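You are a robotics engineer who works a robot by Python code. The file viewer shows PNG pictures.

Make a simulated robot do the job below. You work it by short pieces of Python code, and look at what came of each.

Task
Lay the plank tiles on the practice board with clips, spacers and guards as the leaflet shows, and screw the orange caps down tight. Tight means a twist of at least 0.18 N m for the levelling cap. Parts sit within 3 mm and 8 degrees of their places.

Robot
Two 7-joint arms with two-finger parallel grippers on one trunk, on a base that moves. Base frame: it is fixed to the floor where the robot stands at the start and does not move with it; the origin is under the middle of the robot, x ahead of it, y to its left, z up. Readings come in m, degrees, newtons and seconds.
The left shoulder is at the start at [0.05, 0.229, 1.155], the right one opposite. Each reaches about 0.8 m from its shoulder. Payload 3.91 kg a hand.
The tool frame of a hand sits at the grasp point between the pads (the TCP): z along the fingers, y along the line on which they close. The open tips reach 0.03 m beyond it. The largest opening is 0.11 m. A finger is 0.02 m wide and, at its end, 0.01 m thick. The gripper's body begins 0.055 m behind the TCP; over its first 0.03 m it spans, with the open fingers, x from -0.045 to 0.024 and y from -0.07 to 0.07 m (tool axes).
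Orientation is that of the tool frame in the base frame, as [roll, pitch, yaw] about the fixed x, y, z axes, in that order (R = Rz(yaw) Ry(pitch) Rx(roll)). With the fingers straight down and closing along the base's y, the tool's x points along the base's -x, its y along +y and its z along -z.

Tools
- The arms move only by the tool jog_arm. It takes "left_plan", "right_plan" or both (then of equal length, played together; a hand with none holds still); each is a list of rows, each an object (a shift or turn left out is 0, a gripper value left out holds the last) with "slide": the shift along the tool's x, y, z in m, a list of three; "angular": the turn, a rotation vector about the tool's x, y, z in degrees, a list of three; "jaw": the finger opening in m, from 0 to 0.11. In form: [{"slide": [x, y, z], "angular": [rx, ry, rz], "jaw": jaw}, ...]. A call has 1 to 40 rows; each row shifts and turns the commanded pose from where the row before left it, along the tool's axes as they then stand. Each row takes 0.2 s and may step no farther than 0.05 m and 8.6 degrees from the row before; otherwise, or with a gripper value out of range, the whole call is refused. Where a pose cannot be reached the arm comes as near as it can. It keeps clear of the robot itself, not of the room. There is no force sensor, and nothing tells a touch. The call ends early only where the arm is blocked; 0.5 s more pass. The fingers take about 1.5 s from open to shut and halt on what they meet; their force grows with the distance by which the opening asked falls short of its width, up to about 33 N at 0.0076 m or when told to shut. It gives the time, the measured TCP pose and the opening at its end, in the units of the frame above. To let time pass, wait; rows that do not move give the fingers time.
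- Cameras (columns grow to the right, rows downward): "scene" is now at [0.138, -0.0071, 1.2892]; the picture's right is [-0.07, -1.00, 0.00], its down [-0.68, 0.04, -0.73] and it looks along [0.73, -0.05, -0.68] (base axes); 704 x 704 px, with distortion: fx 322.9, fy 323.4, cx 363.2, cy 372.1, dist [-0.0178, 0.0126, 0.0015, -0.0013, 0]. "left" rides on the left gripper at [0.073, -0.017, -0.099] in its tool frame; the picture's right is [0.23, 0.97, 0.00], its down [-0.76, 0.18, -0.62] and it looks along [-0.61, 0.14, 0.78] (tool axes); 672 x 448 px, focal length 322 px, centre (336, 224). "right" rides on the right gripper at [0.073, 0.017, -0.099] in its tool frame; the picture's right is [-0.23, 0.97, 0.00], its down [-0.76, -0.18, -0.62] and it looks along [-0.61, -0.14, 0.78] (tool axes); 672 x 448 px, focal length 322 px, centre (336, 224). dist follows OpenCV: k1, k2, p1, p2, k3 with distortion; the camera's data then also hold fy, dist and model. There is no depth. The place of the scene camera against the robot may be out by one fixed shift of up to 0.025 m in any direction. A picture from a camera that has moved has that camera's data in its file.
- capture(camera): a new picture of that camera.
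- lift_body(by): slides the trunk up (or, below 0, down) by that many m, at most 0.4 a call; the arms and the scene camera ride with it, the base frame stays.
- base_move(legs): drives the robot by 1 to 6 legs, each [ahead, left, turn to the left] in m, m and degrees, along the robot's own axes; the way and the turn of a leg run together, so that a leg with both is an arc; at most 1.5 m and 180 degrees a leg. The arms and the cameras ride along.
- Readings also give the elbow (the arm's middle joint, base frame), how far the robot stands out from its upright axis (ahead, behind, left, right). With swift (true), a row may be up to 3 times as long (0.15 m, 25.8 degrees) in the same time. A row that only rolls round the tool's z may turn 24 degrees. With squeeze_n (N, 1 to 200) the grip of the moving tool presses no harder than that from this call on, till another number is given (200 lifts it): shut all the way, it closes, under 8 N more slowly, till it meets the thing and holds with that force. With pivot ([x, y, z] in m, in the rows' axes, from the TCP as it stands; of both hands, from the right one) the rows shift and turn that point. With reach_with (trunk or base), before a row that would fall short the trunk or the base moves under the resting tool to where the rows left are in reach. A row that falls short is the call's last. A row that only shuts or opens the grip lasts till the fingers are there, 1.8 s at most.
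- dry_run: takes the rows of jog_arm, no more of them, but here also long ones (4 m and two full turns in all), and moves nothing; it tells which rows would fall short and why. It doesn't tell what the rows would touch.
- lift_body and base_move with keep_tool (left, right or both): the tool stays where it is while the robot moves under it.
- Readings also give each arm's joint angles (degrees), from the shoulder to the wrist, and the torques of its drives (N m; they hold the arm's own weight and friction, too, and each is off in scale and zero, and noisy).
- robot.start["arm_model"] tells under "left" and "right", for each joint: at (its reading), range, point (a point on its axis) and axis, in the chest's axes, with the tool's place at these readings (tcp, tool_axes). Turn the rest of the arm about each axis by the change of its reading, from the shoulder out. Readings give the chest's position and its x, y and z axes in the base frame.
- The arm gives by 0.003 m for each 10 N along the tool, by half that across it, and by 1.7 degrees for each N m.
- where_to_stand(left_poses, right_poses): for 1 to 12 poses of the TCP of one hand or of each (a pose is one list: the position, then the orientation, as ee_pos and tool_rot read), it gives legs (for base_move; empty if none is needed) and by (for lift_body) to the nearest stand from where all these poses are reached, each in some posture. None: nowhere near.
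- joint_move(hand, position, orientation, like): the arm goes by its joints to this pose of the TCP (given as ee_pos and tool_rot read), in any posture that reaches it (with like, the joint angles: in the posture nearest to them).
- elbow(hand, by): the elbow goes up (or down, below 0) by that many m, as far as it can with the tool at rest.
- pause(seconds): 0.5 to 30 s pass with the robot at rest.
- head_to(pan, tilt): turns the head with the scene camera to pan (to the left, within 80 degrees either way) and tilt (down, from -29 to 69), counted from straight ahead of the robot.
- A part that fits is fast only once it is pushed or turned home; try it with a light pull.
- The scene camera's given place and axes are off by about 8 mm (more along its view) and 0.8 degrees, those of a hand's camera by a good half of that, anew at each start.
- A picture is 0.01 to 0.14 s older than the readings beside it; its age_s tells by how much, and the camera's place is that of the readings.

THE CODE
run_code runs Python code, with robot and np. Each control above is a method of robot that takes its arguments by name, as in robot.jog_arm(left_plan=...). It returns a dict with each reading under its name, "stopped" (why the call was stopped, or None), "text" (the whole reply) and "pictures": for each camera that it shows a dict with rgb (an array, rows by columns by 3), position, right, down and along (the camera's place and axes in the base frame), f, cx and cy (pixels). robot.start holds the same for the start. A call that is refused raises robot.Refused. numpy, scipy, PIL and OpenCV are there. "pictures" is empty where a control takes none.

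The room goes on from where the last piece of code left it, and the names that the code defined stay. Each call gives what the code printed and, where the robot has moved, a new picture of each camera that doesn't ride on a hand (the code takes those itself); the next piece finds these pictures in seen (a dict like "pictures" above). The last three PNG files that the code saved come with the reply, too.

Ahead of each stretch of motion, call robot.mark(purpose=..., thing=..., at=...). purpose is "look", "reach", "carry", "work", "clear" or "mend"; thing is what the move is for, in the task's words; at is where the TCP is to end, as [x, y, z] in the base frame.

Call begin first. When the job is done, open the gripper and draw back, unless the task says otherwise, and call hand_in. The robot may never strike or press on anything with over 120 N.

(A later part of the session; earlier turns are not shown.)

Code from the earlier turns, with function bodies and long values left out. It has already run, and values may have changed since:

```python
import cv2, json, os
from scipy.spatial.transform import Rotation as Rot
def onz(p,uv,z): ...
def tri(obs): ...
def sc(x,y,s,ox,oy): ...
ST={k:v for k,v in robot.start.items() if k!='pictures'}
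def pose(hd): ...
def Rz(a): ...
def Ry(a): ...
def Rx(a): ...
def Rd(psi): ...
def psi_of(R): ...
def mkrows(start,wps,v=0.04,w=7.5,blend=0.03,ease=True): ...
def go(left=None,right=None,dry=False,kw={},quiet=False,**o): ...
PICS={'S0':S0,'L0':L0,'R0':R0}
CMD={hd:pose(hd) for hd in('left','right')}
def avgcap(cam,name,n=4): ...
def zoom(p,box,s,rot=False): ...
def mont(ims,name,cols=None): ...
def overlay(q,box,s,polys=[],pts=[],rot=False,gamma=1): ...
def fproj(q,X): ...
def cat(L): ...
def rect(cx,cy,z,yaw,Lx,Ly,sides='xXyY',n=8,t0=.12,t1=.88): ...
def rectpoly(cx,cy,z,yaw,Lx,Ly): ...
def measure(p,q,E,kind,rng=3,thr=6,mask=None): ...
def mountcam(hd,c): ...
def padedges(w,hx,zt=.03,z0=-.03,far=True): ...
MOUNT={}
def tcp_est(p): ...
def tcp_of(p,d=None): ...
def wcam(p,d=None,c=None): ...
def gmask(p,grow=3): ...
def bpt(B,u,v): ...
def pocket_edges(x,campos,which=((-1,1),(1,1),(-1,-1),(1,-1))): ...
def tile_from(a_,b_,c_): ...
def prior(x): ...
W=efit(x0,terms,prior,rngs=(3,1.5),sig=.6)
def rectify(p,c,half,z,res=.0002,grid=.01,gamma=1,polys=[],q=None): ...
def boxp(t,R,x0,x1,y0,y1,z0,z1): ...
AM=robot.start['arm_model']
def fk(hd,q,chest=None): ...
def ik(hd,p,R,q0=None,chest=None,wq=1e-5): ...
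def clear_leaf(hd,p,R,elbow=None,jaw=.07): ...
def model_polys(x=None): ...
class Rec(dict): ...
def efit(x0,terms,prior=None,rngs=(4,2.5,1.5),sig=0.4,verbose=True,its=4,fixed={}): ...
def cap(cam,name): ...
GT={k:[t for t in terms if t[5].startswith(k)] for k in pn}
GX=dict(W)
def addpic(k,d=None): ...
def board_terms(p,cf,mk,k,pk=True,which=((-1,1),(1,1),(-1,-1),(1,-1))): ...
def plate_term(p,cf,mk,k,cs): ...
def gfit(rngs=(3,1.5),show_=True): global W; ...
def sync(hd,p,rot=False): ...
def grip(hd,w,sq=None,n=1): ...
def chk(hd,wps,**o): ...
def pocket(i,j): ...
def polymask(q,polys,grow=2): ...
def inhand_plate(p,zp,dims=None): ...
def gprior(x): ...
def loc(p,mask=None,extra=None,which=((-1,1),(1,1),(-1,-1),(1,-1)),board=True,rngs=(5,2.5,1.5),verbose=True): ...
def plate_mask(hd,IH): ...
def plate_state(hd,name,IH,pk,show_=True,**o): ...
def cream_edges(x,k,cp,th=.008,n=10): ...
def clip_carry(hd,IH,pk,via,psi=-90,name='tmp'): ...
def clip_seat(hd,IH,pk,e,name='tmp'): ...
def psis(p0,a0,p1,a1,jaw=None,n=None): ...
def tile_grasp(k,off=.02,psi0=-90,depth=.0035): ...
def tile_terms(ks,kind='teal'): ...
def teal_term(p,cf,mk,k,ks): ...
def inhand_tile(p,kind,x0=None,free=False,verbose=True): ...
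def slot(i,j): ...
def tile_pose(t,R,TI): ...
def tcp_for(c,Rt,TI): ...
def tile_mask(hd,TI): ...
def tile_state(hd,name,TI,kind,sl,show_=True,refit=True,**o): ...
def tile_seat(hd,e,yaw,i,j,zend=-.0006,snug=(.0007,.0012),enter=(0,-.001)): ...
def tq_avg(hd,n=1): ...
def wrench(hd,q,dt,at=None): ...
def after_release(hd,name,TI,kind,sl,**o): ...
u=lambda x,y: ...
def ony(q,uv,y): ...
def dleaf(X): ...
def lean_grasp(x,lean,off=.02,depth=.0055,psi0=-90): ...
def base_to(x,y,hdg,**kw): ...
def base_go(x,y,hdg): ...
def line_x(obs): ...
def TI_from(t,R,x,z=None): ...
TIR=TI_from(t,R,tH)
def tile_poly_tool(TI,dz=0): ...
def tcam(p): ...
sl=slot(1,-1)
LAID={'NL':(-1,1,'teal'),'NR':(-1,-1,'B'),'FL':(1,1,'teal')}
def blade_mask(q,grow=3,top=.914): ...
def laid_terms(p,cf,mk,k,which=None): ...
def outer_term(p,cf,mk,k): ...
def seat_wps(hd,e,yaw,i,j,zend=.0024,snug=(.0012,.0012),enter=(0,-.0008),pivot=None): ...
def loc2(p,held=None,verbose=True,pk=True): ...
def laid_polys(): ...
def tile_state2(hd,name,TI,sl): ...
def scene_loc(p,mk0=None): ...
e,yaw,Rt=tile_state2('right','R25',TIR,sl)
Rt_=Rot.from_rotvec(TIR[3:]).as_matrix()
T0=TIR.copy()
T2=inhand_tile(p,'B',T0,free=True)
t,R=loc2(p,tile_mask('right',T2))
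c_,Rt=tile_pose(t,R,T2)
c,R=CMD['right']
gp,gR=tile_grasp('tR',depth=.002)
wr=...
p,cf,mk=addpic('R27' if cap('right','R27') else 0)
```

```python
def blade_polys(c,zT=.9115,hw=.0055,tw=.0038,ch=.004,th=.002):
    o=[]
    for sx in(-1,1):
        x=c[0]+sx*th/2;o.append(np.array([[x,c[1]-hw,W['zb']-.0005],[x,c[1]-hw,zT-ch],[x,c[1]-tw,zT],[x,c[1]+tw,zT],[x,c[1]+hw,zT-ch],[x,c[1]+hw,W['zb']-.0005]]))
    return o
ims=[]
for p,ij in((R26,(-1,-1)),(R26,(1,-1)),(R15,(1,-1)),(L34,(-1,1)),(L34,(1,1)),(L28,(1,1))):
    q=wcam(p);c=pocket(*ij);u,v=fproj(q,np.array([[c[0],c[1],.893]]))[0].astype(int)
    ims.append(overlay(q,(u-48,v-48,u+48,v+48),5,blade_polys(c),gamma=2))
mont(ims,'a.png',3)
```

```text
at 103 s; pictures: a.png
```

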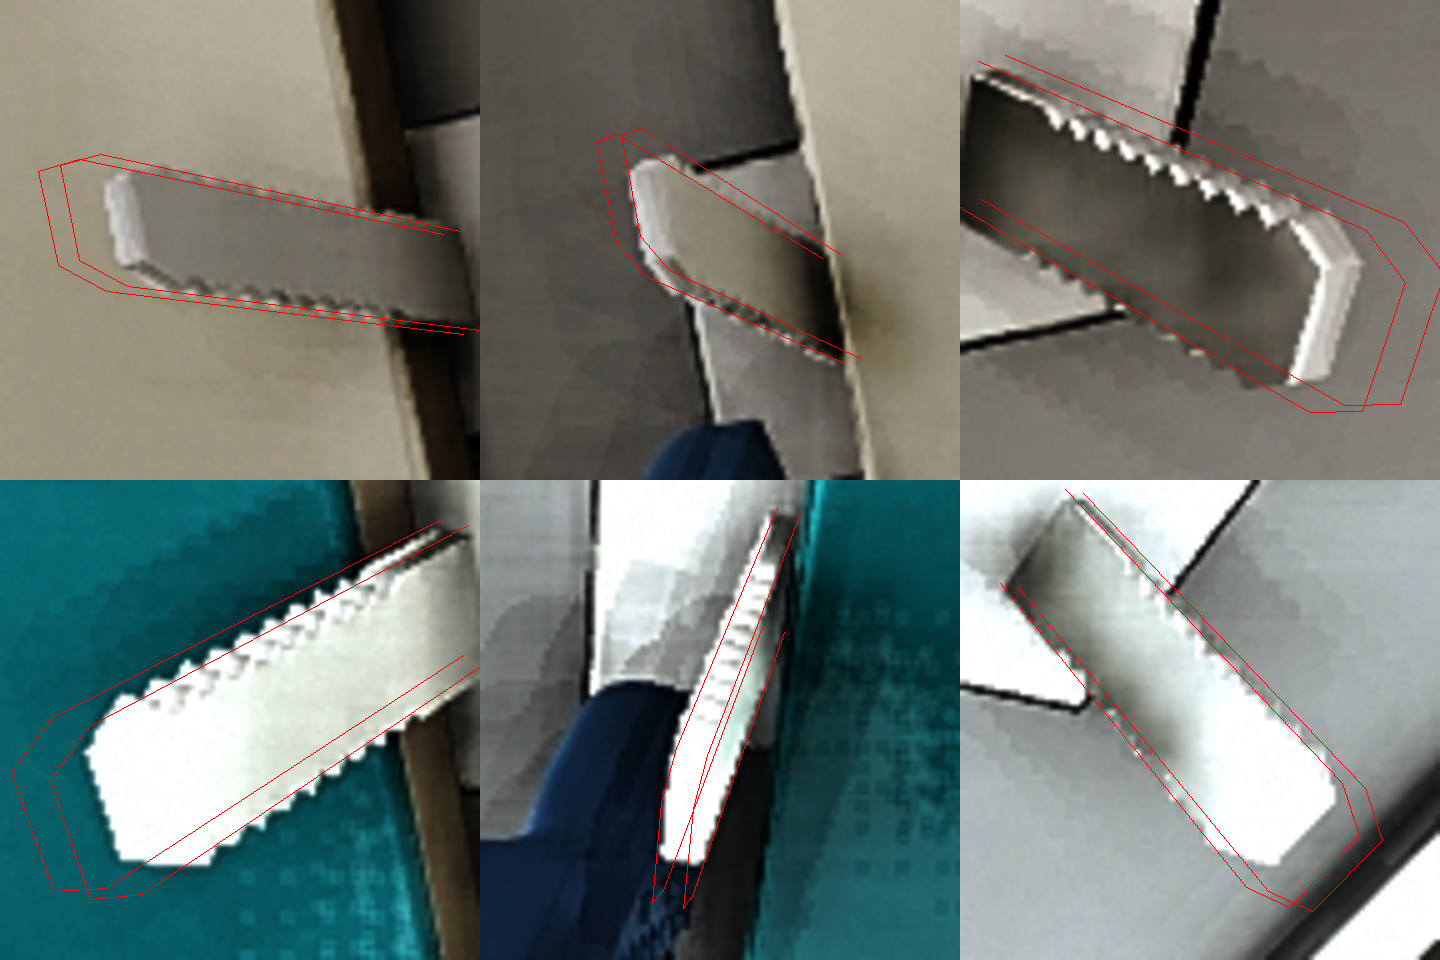

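```python
obs=[]
for (p,ij),(a_,b_) in zip(((R26,(-1,-1)),(R26,(1,-1)),(R15,(1,-1)),(L34,(-1,1)),(L34,(1,1)),(L28,(1,1))),((121,220),(173,212),(365,323),(120,323),(203,348),(336,342))):
    q=wcam(p);c=pocket(*ij);u,v=fproj(q,np.array([[c[0],c[1],.893]]))[0].astype(int);obs.append((q,sc(a_,b_,5,u-48,v-48),c))
for i,j in((1,2),(4,5)): X,r_=tri([obs[i][:2],obs[j][:2]]);print(X,(X[:2]-obs[i][2])*1e3,r_)
for z in(.905,.906,.907): print(z,[((onz(q,uv,z)[:2]-c)*1e3).round(1).tolist() for q,uv,c in obs])
```

```text
[ 0.5787 -0.1627  0.9058] [-0.2649 -0.4523] [[-0.2, 0.6], [0.7, -0.7]]
[ 0.579  -0.0094  0.9064] [-0.1835 -0.0958] [[0.4, -2.0], [-0.5, 1.7]]
0.905 [[-0.7, 0.8], [-0.5, 0.0], [0.2, -1.1], [-0.5, -0.8], [-0.4, -1.8], [1.1, -0.2]]
0.906 [[0.2, 0.4], [-0.0, -0.3], [-0.6, -0.5], [0.2, -0.1], [-0.3, -1.2], [-0.1, 0.4]]
0.907 [[1.1, 0.1], [0.4, -0.7], [-1.3, 0.0], [1.0, 0.5], [-0.2, -0.6], [-1.3, 1.1]]
at 103 s; pictures: none, as the robot has not moved
```

```python
ZT=.906
sync('right',R27);gp,gR=tile_grasp('tR',depth=.002,off=.021)
go(right=[(gp,Rz(-.25)@gR,.07,.01)],quiet=True)
p=cap('right','R28');t,R=loc(p,board=False,extra=tile_terms(['tR']));print('tcp-target',(t-gp)*1e3,psi_of(R),R[:2,2]);TIR=inhand_tile(p,'teal',TI_from(t,R,W['tR']))
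print('visual depth',(.03-(TIR[2]+TIR[0]*TIR[4]))*1e3)
```

```text
sync right [ 1.08 -1.14  0.52] [-0.16  0.16  0.44]
fit tR:63/0.17
d [-0.128   1.3281  0.8512  0.3949 -0.1079 -0.7912] sd [0.0576 0.1992 0.1378 1.3777 1.4115 0.7764]
tcp-target [-0.5384 -0.1451 -0.3442] -88.0692598981526 [-0.0028 -0.0033]
fit 0:78/0.17
tile in hand [21.1595  0.5802 27.6775] [-0.1005  0.1491 -0.1446]
visual depth 2.267390000700562
at 104 s; pictures: scene
```

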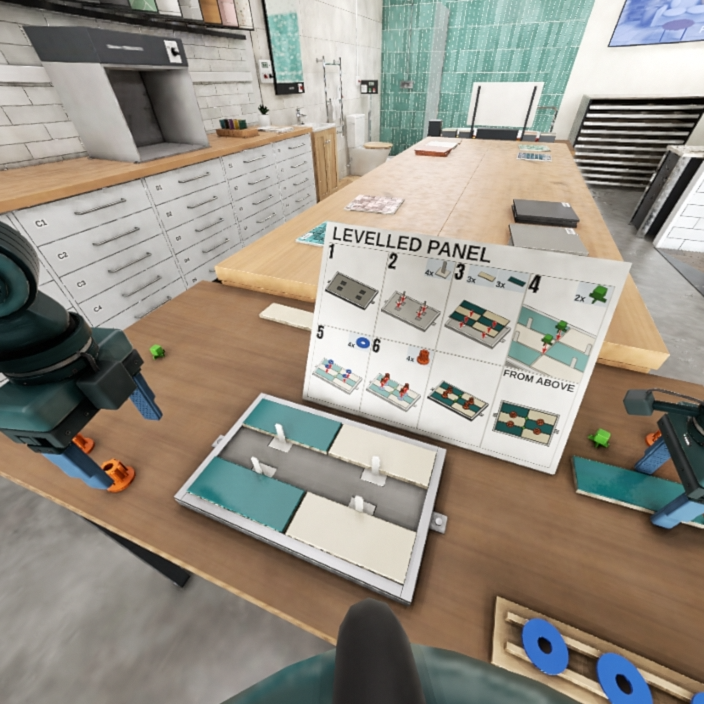

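```python
def mid_pose(sl,TI,u,h,roll,dy=0,dyaw=0):
    Rt=Rz(dyaw)@Ry(-roll)@Rd(-90+W['B'][2]);c=np.r_[sl+[u,dy],ZT+h]-.008*Rt[:,2];return tcp_for(c,Rt,TI)
grip('right',0);p=cap('right','R29');TIR=inhand_tile(p,'teal',TIR)
c=CMD['right'][0];sl=slot(0,-1)
robot.mark(purpose='carry',thing='plank tile',at=np.r_[sl+[0,-.021],.904].tolist())
go(right=[(c+[0,0,.012],None,None,.012)],quiet=True)
p=cap('right','R30');T2=inhand_tile(p,'teal',TIR,free=True)
assert np.abs(T2-TIR)[:3].max()<.001 and np.abs(T2-TIR)[3:].max()<.015 and ST['right_gripper_width']>.056
tg,R=mid_pose(sl,TIR,.002,.009,7,0)
wr=[(c+[-.01,0,.04],None,None,.025),([.58,-.47,.965],Ry(-3)@Rd(-89),None,.035),([tg[0],-.33,.965],R,None,.035),(tg+[0,0,.006],R,None,.03),(tg,R,None,.01)]
assert chk('right',wr)>.012
rows,ps=mkrows(CMD['right'],wr);print('tile clearance',min(dleaf(p_+tile_poly_tool(TIR,dz)@R_.T).min() for p_,R_ in ps for dz in(0,.008)))
go(right=wr)
def mid_state(hd,name,TI,sl):
    e,yaw,Rt=tile_state2(hd,name,TI,sl);bt=np.r_[sl,W['zb']+.008]+e+.008*Rt[:,2];u=bt-np.r_[sl,ZT]
    print('bottom centre u,dy,h mm',(u*1e3).round(2),'roll %.1f'%np.degrees(np.arcsin(Rt[0,2])));return u,yaw
u,yaw=mid_state('right','R31',TIR,sl)
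```

```text
right jaw 0.0572 t 105.3
fit 0:66/0.15
tile in hand [21.5012 -0.3633 28.2722] [-0.0923  0.0277  0.1078]
fit 0:66/0.12
tile in hand [21.5879 -0.3064 28.1085] [-0.0723  0.1067  0.0976]
right 16 rows; leaflet clearance 0.049, ik err 0.0227 q end [  67.   18.  -71.  121. -110.  113.   29.]
tile clearance 0.02204814303547783
right p [ 0.601  -0.4823  0.9571] psi -88.6 tiltvec [ 0.038 -0.001] err mm [  54.4 -298.7    6. ] rot err [-0.1  4.7  1.4] jaw 0.0572 
   q [63.9, 95.3, -65.6, 143.9, -92.0, 86.6, -17.4] tq [5.45, 5.96, 5.13, -0.42, 0.06, -0.07, -0.05] elbow [0.4909, -0.7688, 1.1621]
t 107.4 chest [0.2264, -0.2934, 1.1506]
fit 
d [0. 0. 0. 0. 0. 0.] sd [1. 1. 1.]
R31 tile - slot mm [  53.11 -297.92   56.83] yaw 1.34 normal [ 0.0407 -0.0002] true-cmd [  54.89 -297.9     5.95] tq [5.45, 5.96, 5.13, -0.42, 0.06, -0.07, -0.05] jaw 0.0572
bottom centre u,dy,h mm [  53.44 -297.92   14.72] roll 2.3
at 107 s; pictures: scene, a.png
```

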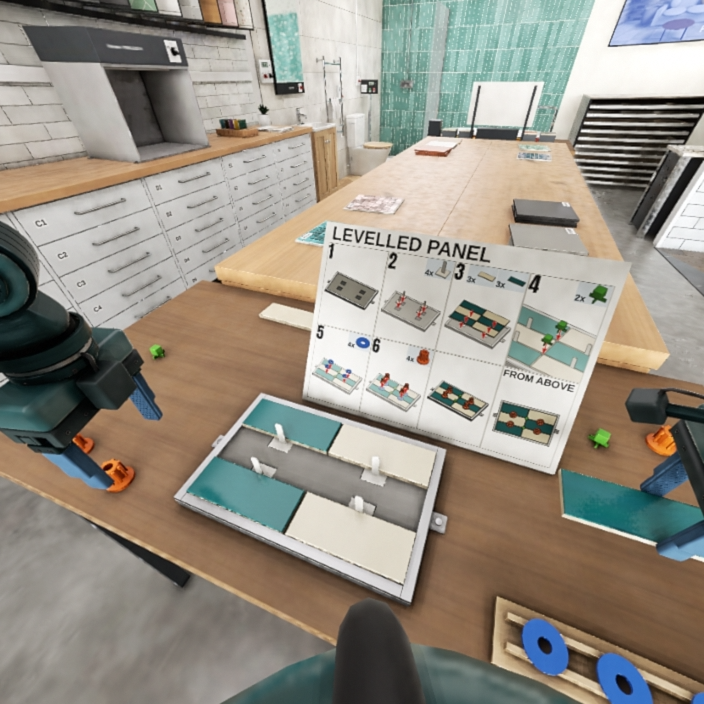

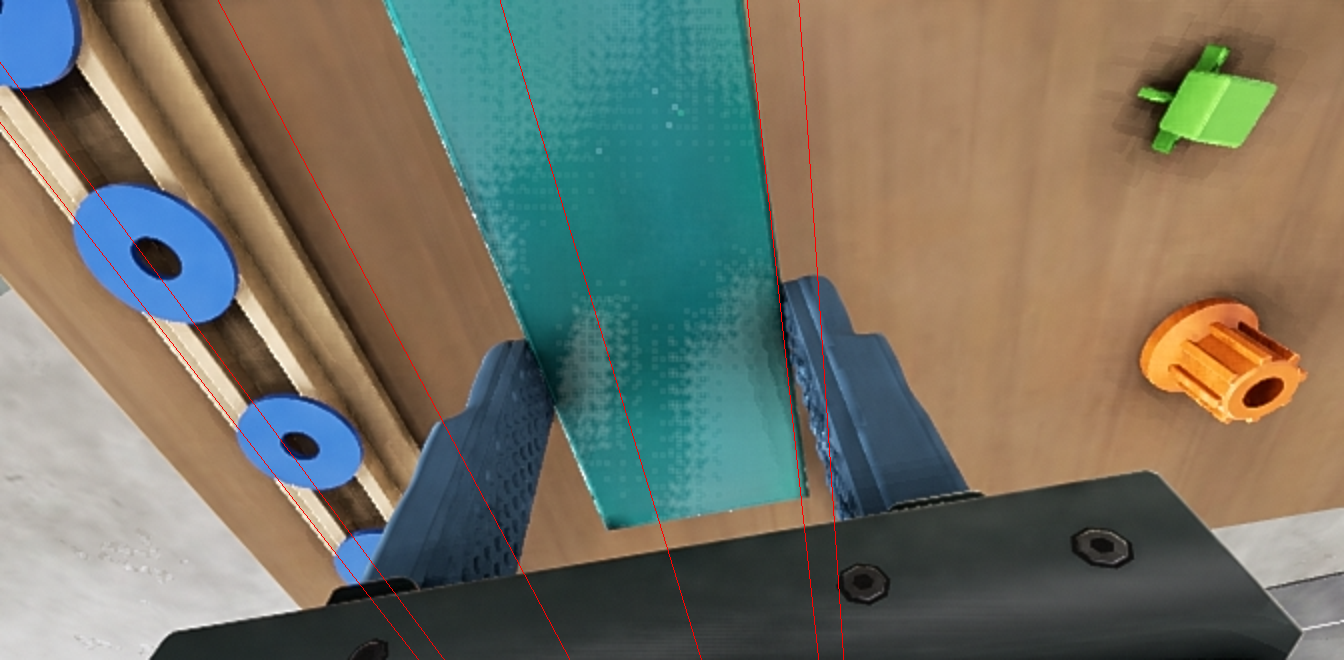

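```python
print([k for k in ST.keys()]);print(ST['stopped'])
_go=go
def go(left=None,right=None,dry=False,**o):
    r=_go(left=left,right=right,dry=dry,**o)
    if not dry:
        for hd,w in(('left',left),('right',right)):
            if w and (np.linalg.norm(pose(hd)[0]-CMD[hd][0])>.016 or r['stopped']):
                print(r['text']);CMD[hd]=pose(hd);raise RuntimeError('fell short')
    return r
_chk=chk
def chk(hd,wps,**o):
    rows,ps=mkrows(CMD[hd],wps,**o);q=None;m=[]
    for p_,R_ in ps:
        q,e=ik(hd,p_,R_,q);rg=np.array(AM[hd]['range']);m.append(np.r_[clear_leaf(hd,p_,R_,fk(hd,q)[2][3]).min(),e,np.minimum(q-rg[:,0],rg[:,1]-q).min()])
    m=np.array(m);print(hd,len(rows),'rows; leaflet clearance %.3f, ik err %.4f, joint margin %.0f'%(m[:,0].min(),m[:,1].max(),m[:,2].min()),'q end',q.round(0))
    return m[:,0].min() if m[:,1].max()<.0005 else -1
CMD['right']=pose('right')
base_go(.243,-.125,-7.5)
print(ST['right_gripper_width'])
```

```text
['stopped', 'text', 'time_s', 'left_ee_pos', 'left_tool_rot', 'left_gripper_width', 'left_joint angles', 'left_joint torques', 'left_elbow', 'right_ee_pos', 'right_tool_rot', 'right_gripper_width', 'right_joint angles', 'right_joint torques', 'right_elbow', 'trunk travel left (down, up)', 'robot x, y, heading', 'stands out', 'chest position', 'chest axes', 'head pan, tilt', 'arm_model', "left joints allow a turn about the tool's z of", "right joints allow a turn about the tool's z of", 'stopped in leg 1', 'right hand out of reach, approached as far as the arm can']
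None
None [0.2445, -0.1279, -7.9] [0.2445, -0.1271, 1.15] [[0.9905, -0.1372, -0.0003], [0.1372, 0.9905, -0.0008], [0.0004, 0.0008, 1.0]] 109.3
left p [0.6442 0.0789 0.9987] psi -108.3 tiltvec [-0.005  0.002] err mm [0. 0. 0.] rot err [ 0.1  0.3 -0.5] jaw 0.0804 
   q [83.9, 64.7, -75.0, 123.8, 93.2, -99.4, -41.4] tq [8.08, 1.42, 5.84, 0.77, -0.15, 0.19, -0.14] elbow [0.5068, 0.3418, 1.1396]
right p [ 0.4594 -0.4889  0.958 ] psi -121.3 tiltvec [ 0.032 -0.021] err mm [0. 0. 0.] rot err [-0.  0.  0.] jaw 0.0572 
   q [63.9, 95.4, -65.7, 143.8, -92.0, 86.5, -17.5] tq [5.98, 4.63, 5.42, -0.43, -0.1, 0.06, 0.06] elbow [0.2146, -0.6685, 1.1621]
0.0572
at 109 s; pictures: scene
```

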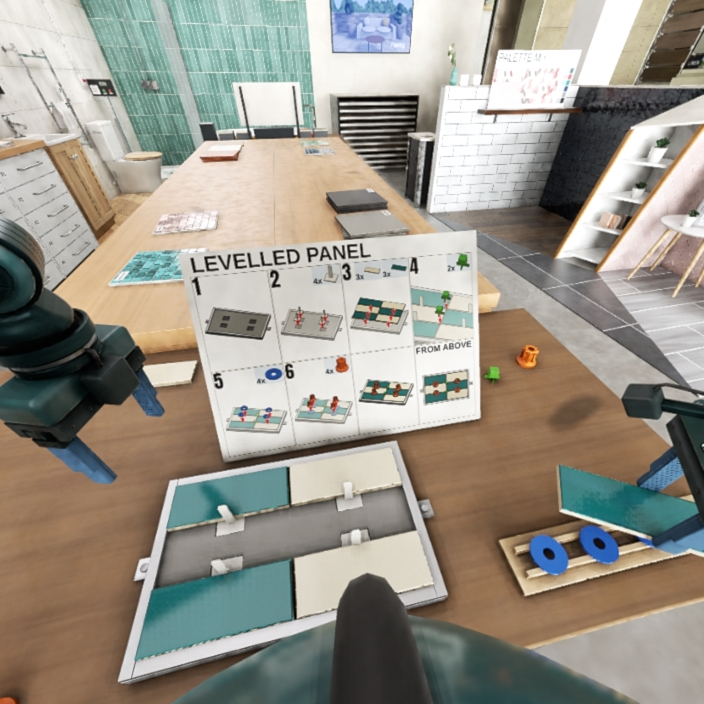

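```python
TIR=T2.copy();sl=slot(0,-1);tg,R=mid_pose(sl,TIR,.002,.009,7,0)
wr=[([.53,-.37,.967],Ry(-5)@Rd(-100),None,.035),([tg[0],-.26,.963],R,None,.035),(tg+[0,0,.006],R,None,.03),(tg,R,None,.01)]
gp,gR=tile_grasp('tC',depth=.002,off=.021)
wl=[([.74,.145,.975],Rd(-98),None),(gp+[0,0,.03],gR,.076,.03)]
assert chk('right',wr)>.012 and chk('left',wl)>.012
go(left=wl+[(gp,gR,None)],right=wr,dry=True)
go(left=wl,right=wr)
u,yaw=mid_state('right','R31',TIR,sl)
p=cap('left','L35');overlay(wcam(p),(0,0,672,330),2,[rectpoly(*W['tC'][:2],W['zt'],W['tC'][2],*W['tdim'])]).save('b.png')
```

```text
right 12 rows; leaflet clearance 0.106, ik err 0.0002, joint margin 0 q end [  74.   18.  -78.  125. -106.  105.    5.]
left 10 rows; leaflet clearance 0.059, ik err 0.0000, joint margin 16 q end [ 82.  34. -80.  44.  82. -89. -76.]
12 rows: every row is in reach
left p [0.9041 0.143  0.9128] psi -93.5 tiltvec [-0.003  0.004] err mm [ 1.3 -1.5 -1.7] rot err [ 0.2  0.2 -0.5] jaw 0.0764 
   q [81.2, 33.5, -78.8, 43.0, 80.2, -89.1, -76.7] tq [15.41, 0.98, 4.52, 1.42, -0.21, 0.14, -0.1] elbow [0.6082, 0.2109, 1.1132]
right p [ 0.5456 -0.1832  0.9507] psi -90.1 tiltvec [0.125 0.003] err mm [-1.   0.5 -0.2] rot err [ 0.3 -0.3 -0.1] jaw 0.0572 
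   q [81.4, 19.0, -85.1, 125.7, -102.6, 97.2, 7.4] tq [15.27, 0.25, 6.79, 1.13, -0.19, 0.02, -0.01] elbow [0.5447, -0.4819, 1.1115]
t 112.1 chest [0.2453, -0.1275, 1.15]
fit out:20/0.13
d [ 0.1233 -0.4763  0.3615  0.1825 -0.2469 -0.0423] sd [0.2032 0.3143 0.1093]
R31 tile - slot mm [ 0.74  0.55 50.64] yaw -0.06 normal [0.127  0.0043] true-cmd [-0.46  0.43 -0.52] tq [15.27, 0.25, 6.79, 1.13, -0.19, 0.02, -0.01] jaw 0.0572
bottom centre u,dy,h mm [1.75 0.58 8.6 ] roll 7.3
at 112 s; pictures: scene, a.png, b.png
```

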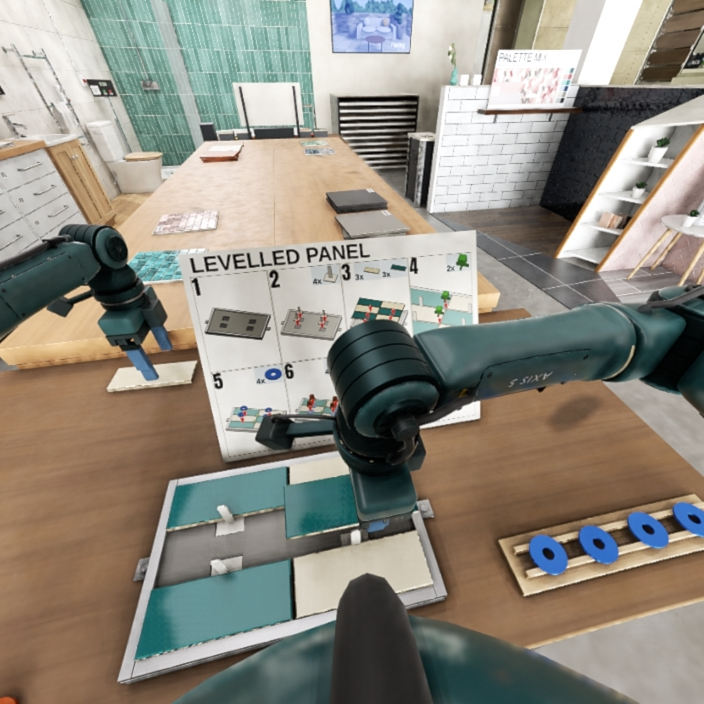

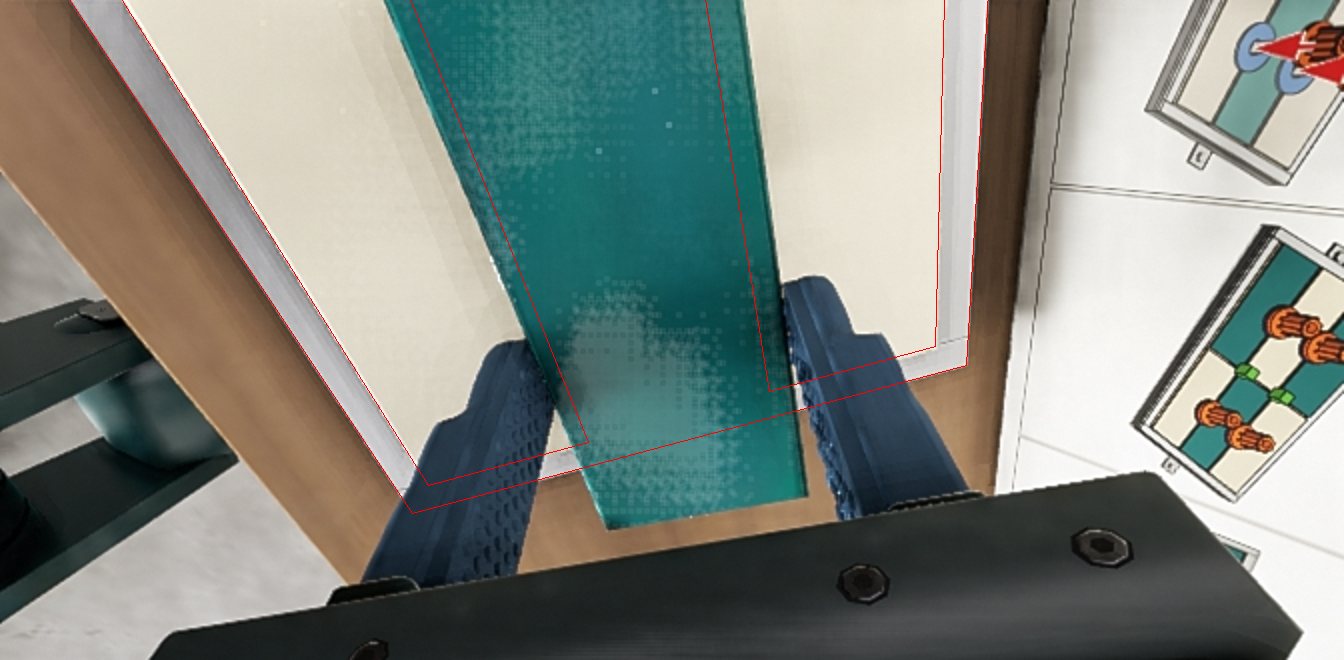

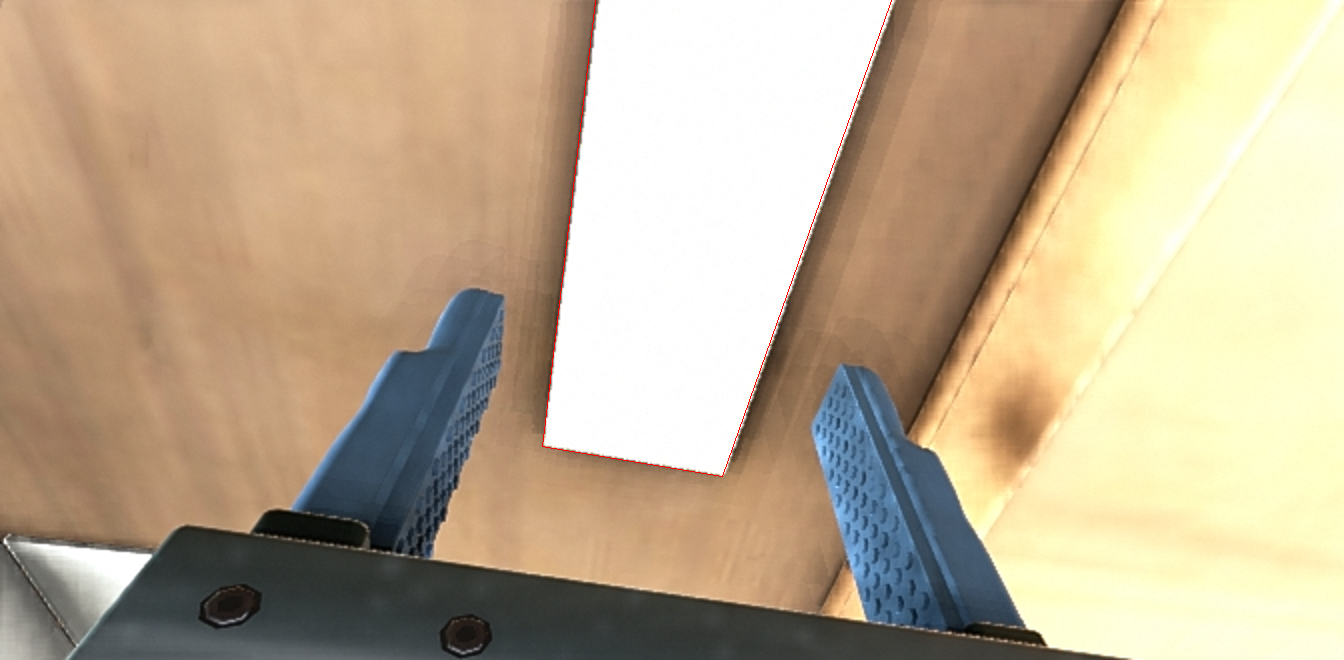

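```python
def mid_wps(hd,sl,TI,off,L,dyaw=0):
    o=[]
    for u_,h_,ro,dy,v in L:
        t,R=mid_pose(sl,TI,u_*1e-3,h_*1e-3,ro,dy*1e-3,dyaw);o.append((t-off,R,None,v))
    return o
TIR[1]=-.0001
t,R=tcp_of(R31);c_,Rt=tile_pose(t,R,TIR);tc,Rc=tile_pose(*CMD['right'],TIR);off=(c_+.008*Rt[:,2])-(tc+.008*Rc[:,2]);print(off*1e3)
go(right=mid_wps('right',sl,TIR,off,[(1.8,1,7,0,.004),(-.4,0,7,0,.0015),(-.4,-6.5,7,0,.0025)]),blend=0,quiet=True)
u,yaw=mid_state('right','R32',TIR,sl);print(wrench('right',R32['q'],np.array(R32['tq'])-R31['tq']));inhand_tile(R32,'teal',TIR,free=True)
cap('scene','S11');zoom(S11,(270,460,430,580),6).save('b.png')
```

```text
[-0.2486  0.5814 -0.4036]
fit out:21/0.13
d [-0.9043  0.3737  0.0057  0.735  -0.0031  0.0796] sd [0.1862 0.2747 0.0957]
R32 tile - slot mm [-1.26 -0.63 35.97] yaw -0.04 normal [0.1265 0.0049] true-cmd [-0.28 -0.19 -0.11] tq [15.42, 0.07, 6.36, 1.1, -0.29, -0.06, -0.06] jaw 0.0572
bottom centre u,dy,h mm [-0.24 -0.59 -6.07] roll 7.3
(array([-0.09, -0.73,  1.48,  0.08,  0.12, -0.04]), array([0.97, 1.89, 0.99, 0.41, 0.22, 0.07]))
fit 0:67/0.13
tile in hand [20.6059 -0.3806 28.9063] [-0.0019  0.4901  0.2004]
at 114 s; pictures: scene, a.png, b.png
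```

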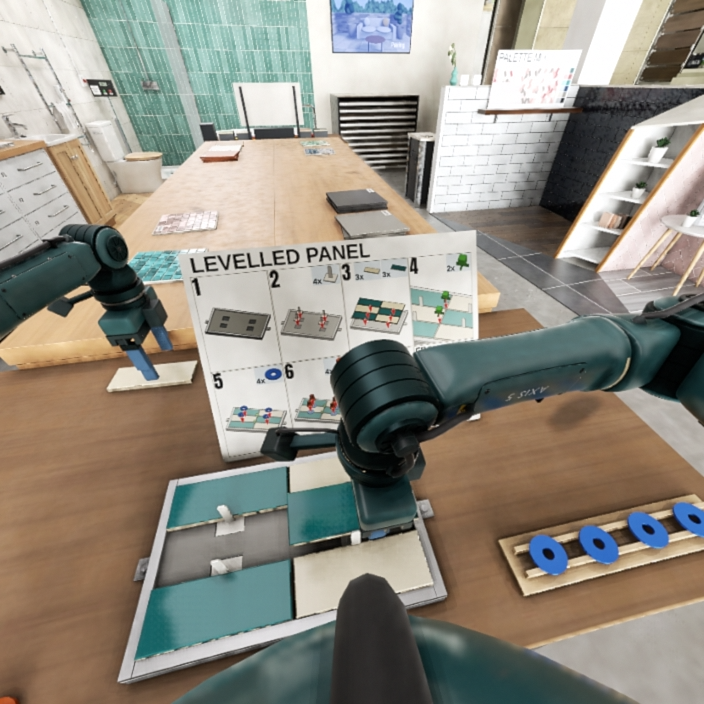

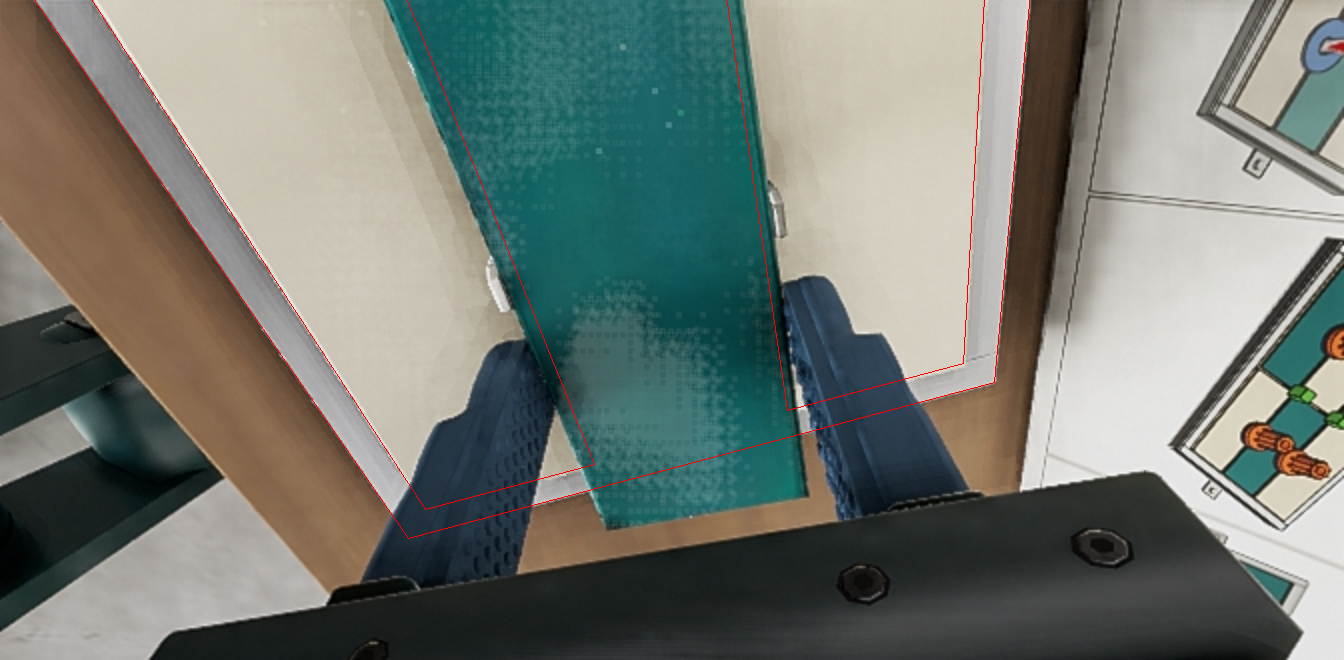

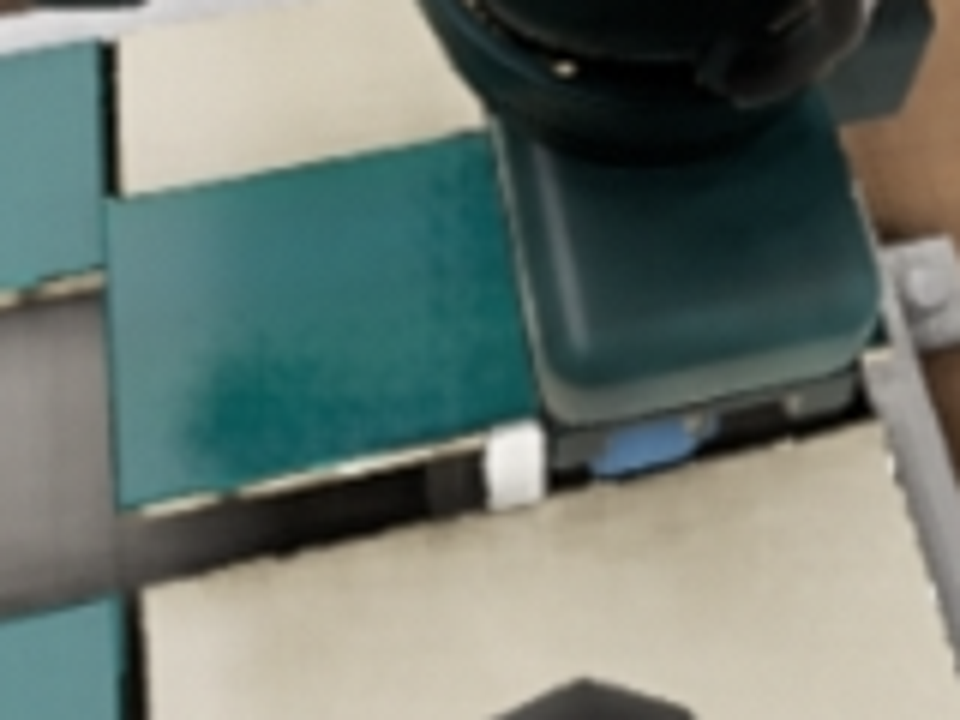

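```python
def cream_fit(p,k,zsd=.0004):
    cf=lambda x:wcam(p,x['d']);cp=np.array(p['position'])
    def E(x):
        y=dict(W);y['tdim']=W['tdim']+x['b'];return cream_edges(y,k,cp,n=24)
    x=efit({'d':np.zeros(6),'b':.0003},[(p,cf,E,'B',gmask(p))],lambda x:np.r_[x['d']/np.array([.001,.001,zsd]+[.0015]*3),(x['b']-.0003)/.0003],rngs=(4,2,1.5));p['dd']=x['d'];print('d',x['d']*1e3,'bloom',x['b']*1e3);return tcp_of(p)
cream_fit(L35,'tC');sync('left',L35);gp,gR=tile_grasp('tC',depth=.0022,off=.021)
hb=(W['zb']-ZT)*1e3
t,R=tcp_of(R32);c_,Rt=tile_pose(t,R,TIR);tc,Rc=tile_pose(*CMD['right'],TIR);off=(c_+.008*Rt[:,2])-(tc+.008*Rc[:,2]);print(off*1e3)
go(right=mid_wps('right',sl,TIR,off,[(-.1,-18,.3,.2,.004),(-.15,hb+7,-.2,.3,.005)]),left=[(gp,Rz(.4)@gR,.07,.006)],blend=0,w=2.5,quiet=True)
e,yaw,Rt=tile_state2('right','R33',TIR,sl);print(wrench('right',R33['q'],np.array(R33['tq'])-R31['tq']));inhand_tile(R33,'teal',TIR,free=True)
p=cap('left','L36');t,R=cream_fit(p,'tC');print('tcp-target',(t-gp)*1e3,psi_of(R),R[:2,2],'fk',(p['fk'][0]-gp)*1e3)
```

```text
fit 0:67/0.18
d [-0.4901 -0.6588  0.1087 -0.08    0.1051  1.4405] bloom 0.22864302150482946
sync left [-0.41 -1.87 -0.91] [ 0.23  0.16 -0.42]
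[-0.0922 -0.0134  0.0219]
fit out:17/0.10 FR:3/2.91
d [ 0.536   0.0056 -0.2178  0.4373 -1.3561  0.2676] sd [0.1625 1.     0.0806]
R33 tile - slot mm [-0.29  0.55  6.9 ] yaw -0.09 normal [-0.0032  0.0021] true-cmd [-0.3   0.18 -0.13] tq [15.87, -0.05, 6.86, 1.5, -0.14, -0.07, -0.03] jaw 0.0572
(array([ 0.93, -0.26, -0.87, -0.03,  0.16, -0.02]), array([1.02, 1.8 , 0.92, 0.4 , 0.23, 0.04]))
fit 0:67/0.26
tile in hand [20.8889 -0.4479 28.6722] [-0.3012  0.5033  0.1644]
fit 0:68/0.14
d [-1.0211 -0.8064  0.0897 -0.5103  0.0765  2.284 ] bloom 0.29711465203716125
tcp-target [ 0.2999 -0.6154  0.7781] -92.86173100649819 [-0.002   0.0035] fk [ 2.2585 -1.2057  0.4944]
at 116 s; pictures: scene, a.png
```

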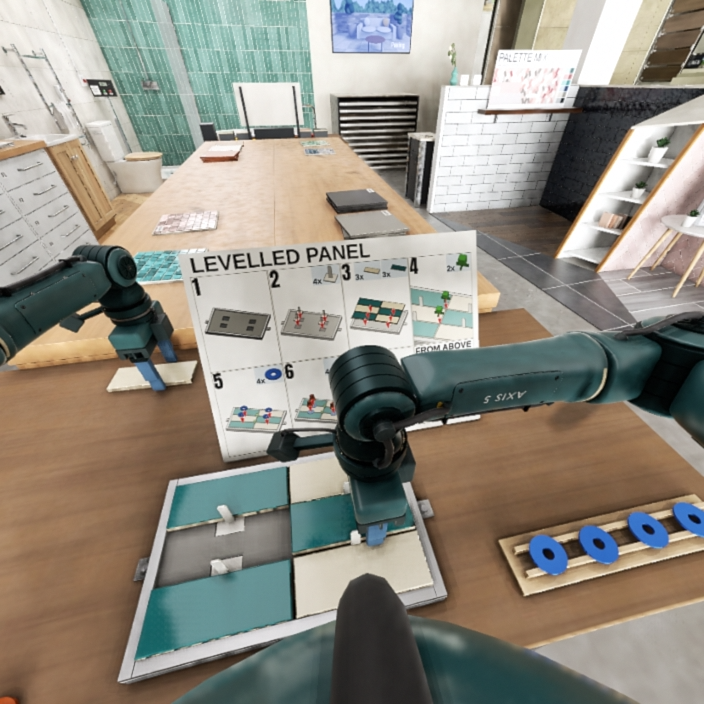

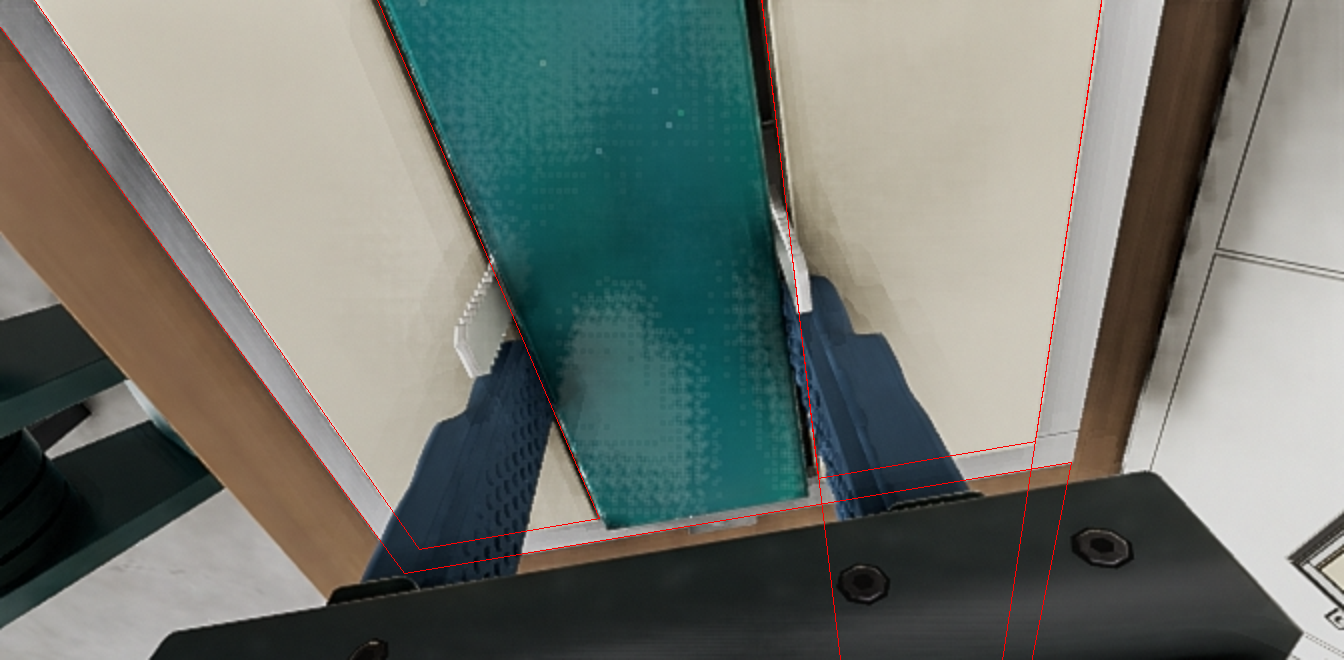

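```python
def gmask(p,grow=3):
    if p['cam']=='scene':
        m=np.zeros(p['rgb'].shape[:2],np.uint8)
        cv2.fillPoly(m,[np.array([[175,704],[330,617],[336,586],[368,568],[402,586],[415,612],[520,636],[640,704]])],1);return m>0
    m=np.zeros((448,672),np.uint8);q=mountcam(p['cam'],MOUNT[p['cam']]);w=p.get('jaw',.11)/2
    for sg in(1,-1):
        for z0,z1,th,hx in((.03,.0,.009,.0098),(.002,-.06,.0135,.0098),(-.046,-.06,.016,.012)):
            X=np.array([[x,sg*y,z] for x in(-hx,hx) for y in(w,w+th) for z in(z0,z1)])
            cv2.fillConvexPoly(m,cv2.convexHull(fproj(q,X).round().astype(np.int32)),1)
    pl=[[0,372],[17,350],[88,263],[574,330],[627,412],[672,448],[0,448]] if p['cam']=='left' else [[0,420],[26,396],[84,316],[574,235],[652,316],[672,345],[672,448],[0,448]]
    cv2.fillPoly(m,[np.array(pl)],1)
    return cv2.dilate(m,np.ones((2*grow+1,2*grow+1),np.uint8))>0
def outer_term(p,cf,mk,k): return (p,cf,lambda x:cat([rect(*x['B'][:2],x['zr'],x['B'][2],*x['outer'],'xX',n=30,t0=.03,t1=.97),rect(*x['B'][:2],x['zr'],x['B'][2],*x['outer'],'yY',n=40,t0=.03,t1=.97)]),'B',mk,k+'out')
t,R=loc2(R33,tile_mask('right',TIR));c_,Rt=tile_pose(t,R,TIR);e=c_-np.r_[sl,W['zb']+.008];print(e*1e3)
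m=gmask(R33)|tile_mask('right',TIR);q=wcam(R33);q['rgb']=(q['rgb']*(1-.4*m[...,None])).astype(np.uint8);overlay(q,(150,150,600,330),3,laid_polys(),[efit.M[0]]).save('a.png')
avgcap('scene','S12',4);mk=np.zeros((704,704),bool);mk[330:545,345:]=True;mk[498:556,286:420]=True;q=scene_loc(S12,mk)
overlay(q,(255,470,335,600),9,laid_polys()+[(rectpoly(*c_,yaw,*W['tdim']),'yellow')]).save('b.png')
x=efit({'y':0.},[(S12,lambda x:q,lambda x:rect(c_[0],c_[1]+x['y'],c_[2],yaw,*W['tdim'],'Y',n=24,t0=.15,t1=.85),'teal')],rngs=(2,1.5));print('scene y',(e[1]+x['y'])*1e3)
```

```text
fit out:41/0.11 FR:3/2.93
d [ 0.5713 -0.0152 -0.2217  0.6962 -1.0586  0.6591] sd [0.1263 0.1681 0.0648]
[-0.2708  0.5364  6.9003]
fit out:92/0.10 NL:54/0.28 NR:15/0.10 FL:51/0.21 FR:14/0.27
fit 0:24/0.16
scene y 0.7606483438362763
at 116 s; pictures: a.png, b.png
```

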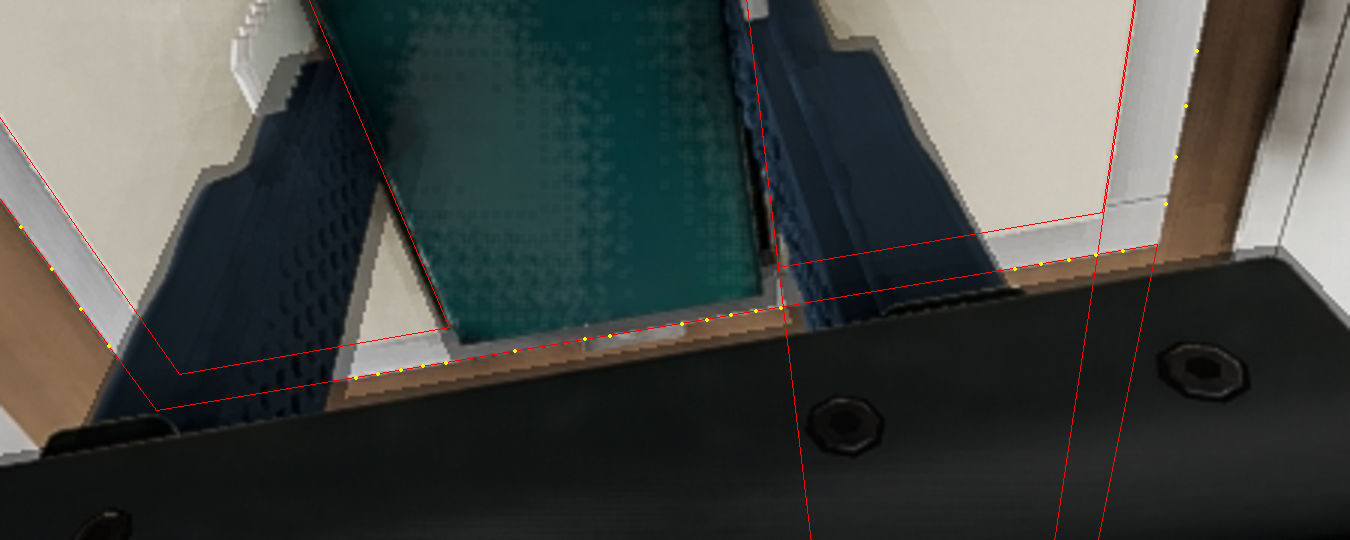

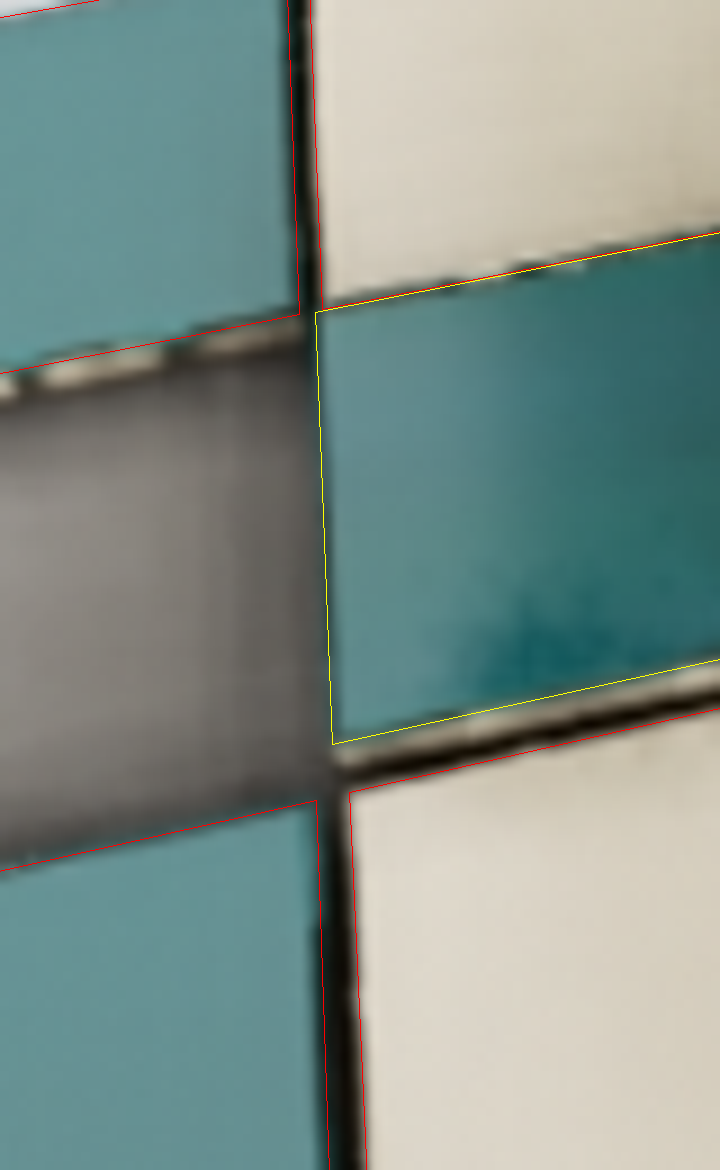

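```python
c=CMD['right'][0];cl=CMD['left'][0]
go(right=[(c+[.0001,-.0008,-.0006],None,None,.0015),(c+[.0001,-.0008,-.0028],None,None,.0015)],left=[(cl+[0,0,-.0007],None,None,.003)],blend=0,quiet=True)
e,yaw,Rt=tile_state2('right','R34',TIR,sl);print(wrench('right',R34['q'],np.array(R34['tq'])-R33['tq']))
p=cap('left','L37');t,R=cream_fit(p,'tC');print('tcp-target',(t-gp)*1e3)
```

```text
fit out:47/0.13 NR:1/0.43 FR:3/2.93
d [ 0.2386  0.2323 -0.0259 -0.2631 -0.3266 -0.8942] sd [0.1077 0.1604 0.0631]
R34 tile - slot mm [0.62 0.16 4.9 ] yaw -0.06 normal [0.0007 0.0037] true-cmd [0.41 0.55 0.64] tq [14.15, 0.92, 5.19, 1.42, -0.06, 0.21, 0.02] jaw 0.0572
(array([ 1.35,  2.77,  5.15, -0.33,  0.22,  0.05]), array([1.02, 1.8 , 0.92, 0.4 , 0.23, 0.04]))
fit 0:68/0.13
d [-0.556   0.2728 -0.0982 -0.329   0.08    0.8595] bloom 0.36744425027403915
tcp-target [ 0.4006 -0.342  -0.0941]
at 117 s; pictures: scene, a.png
```

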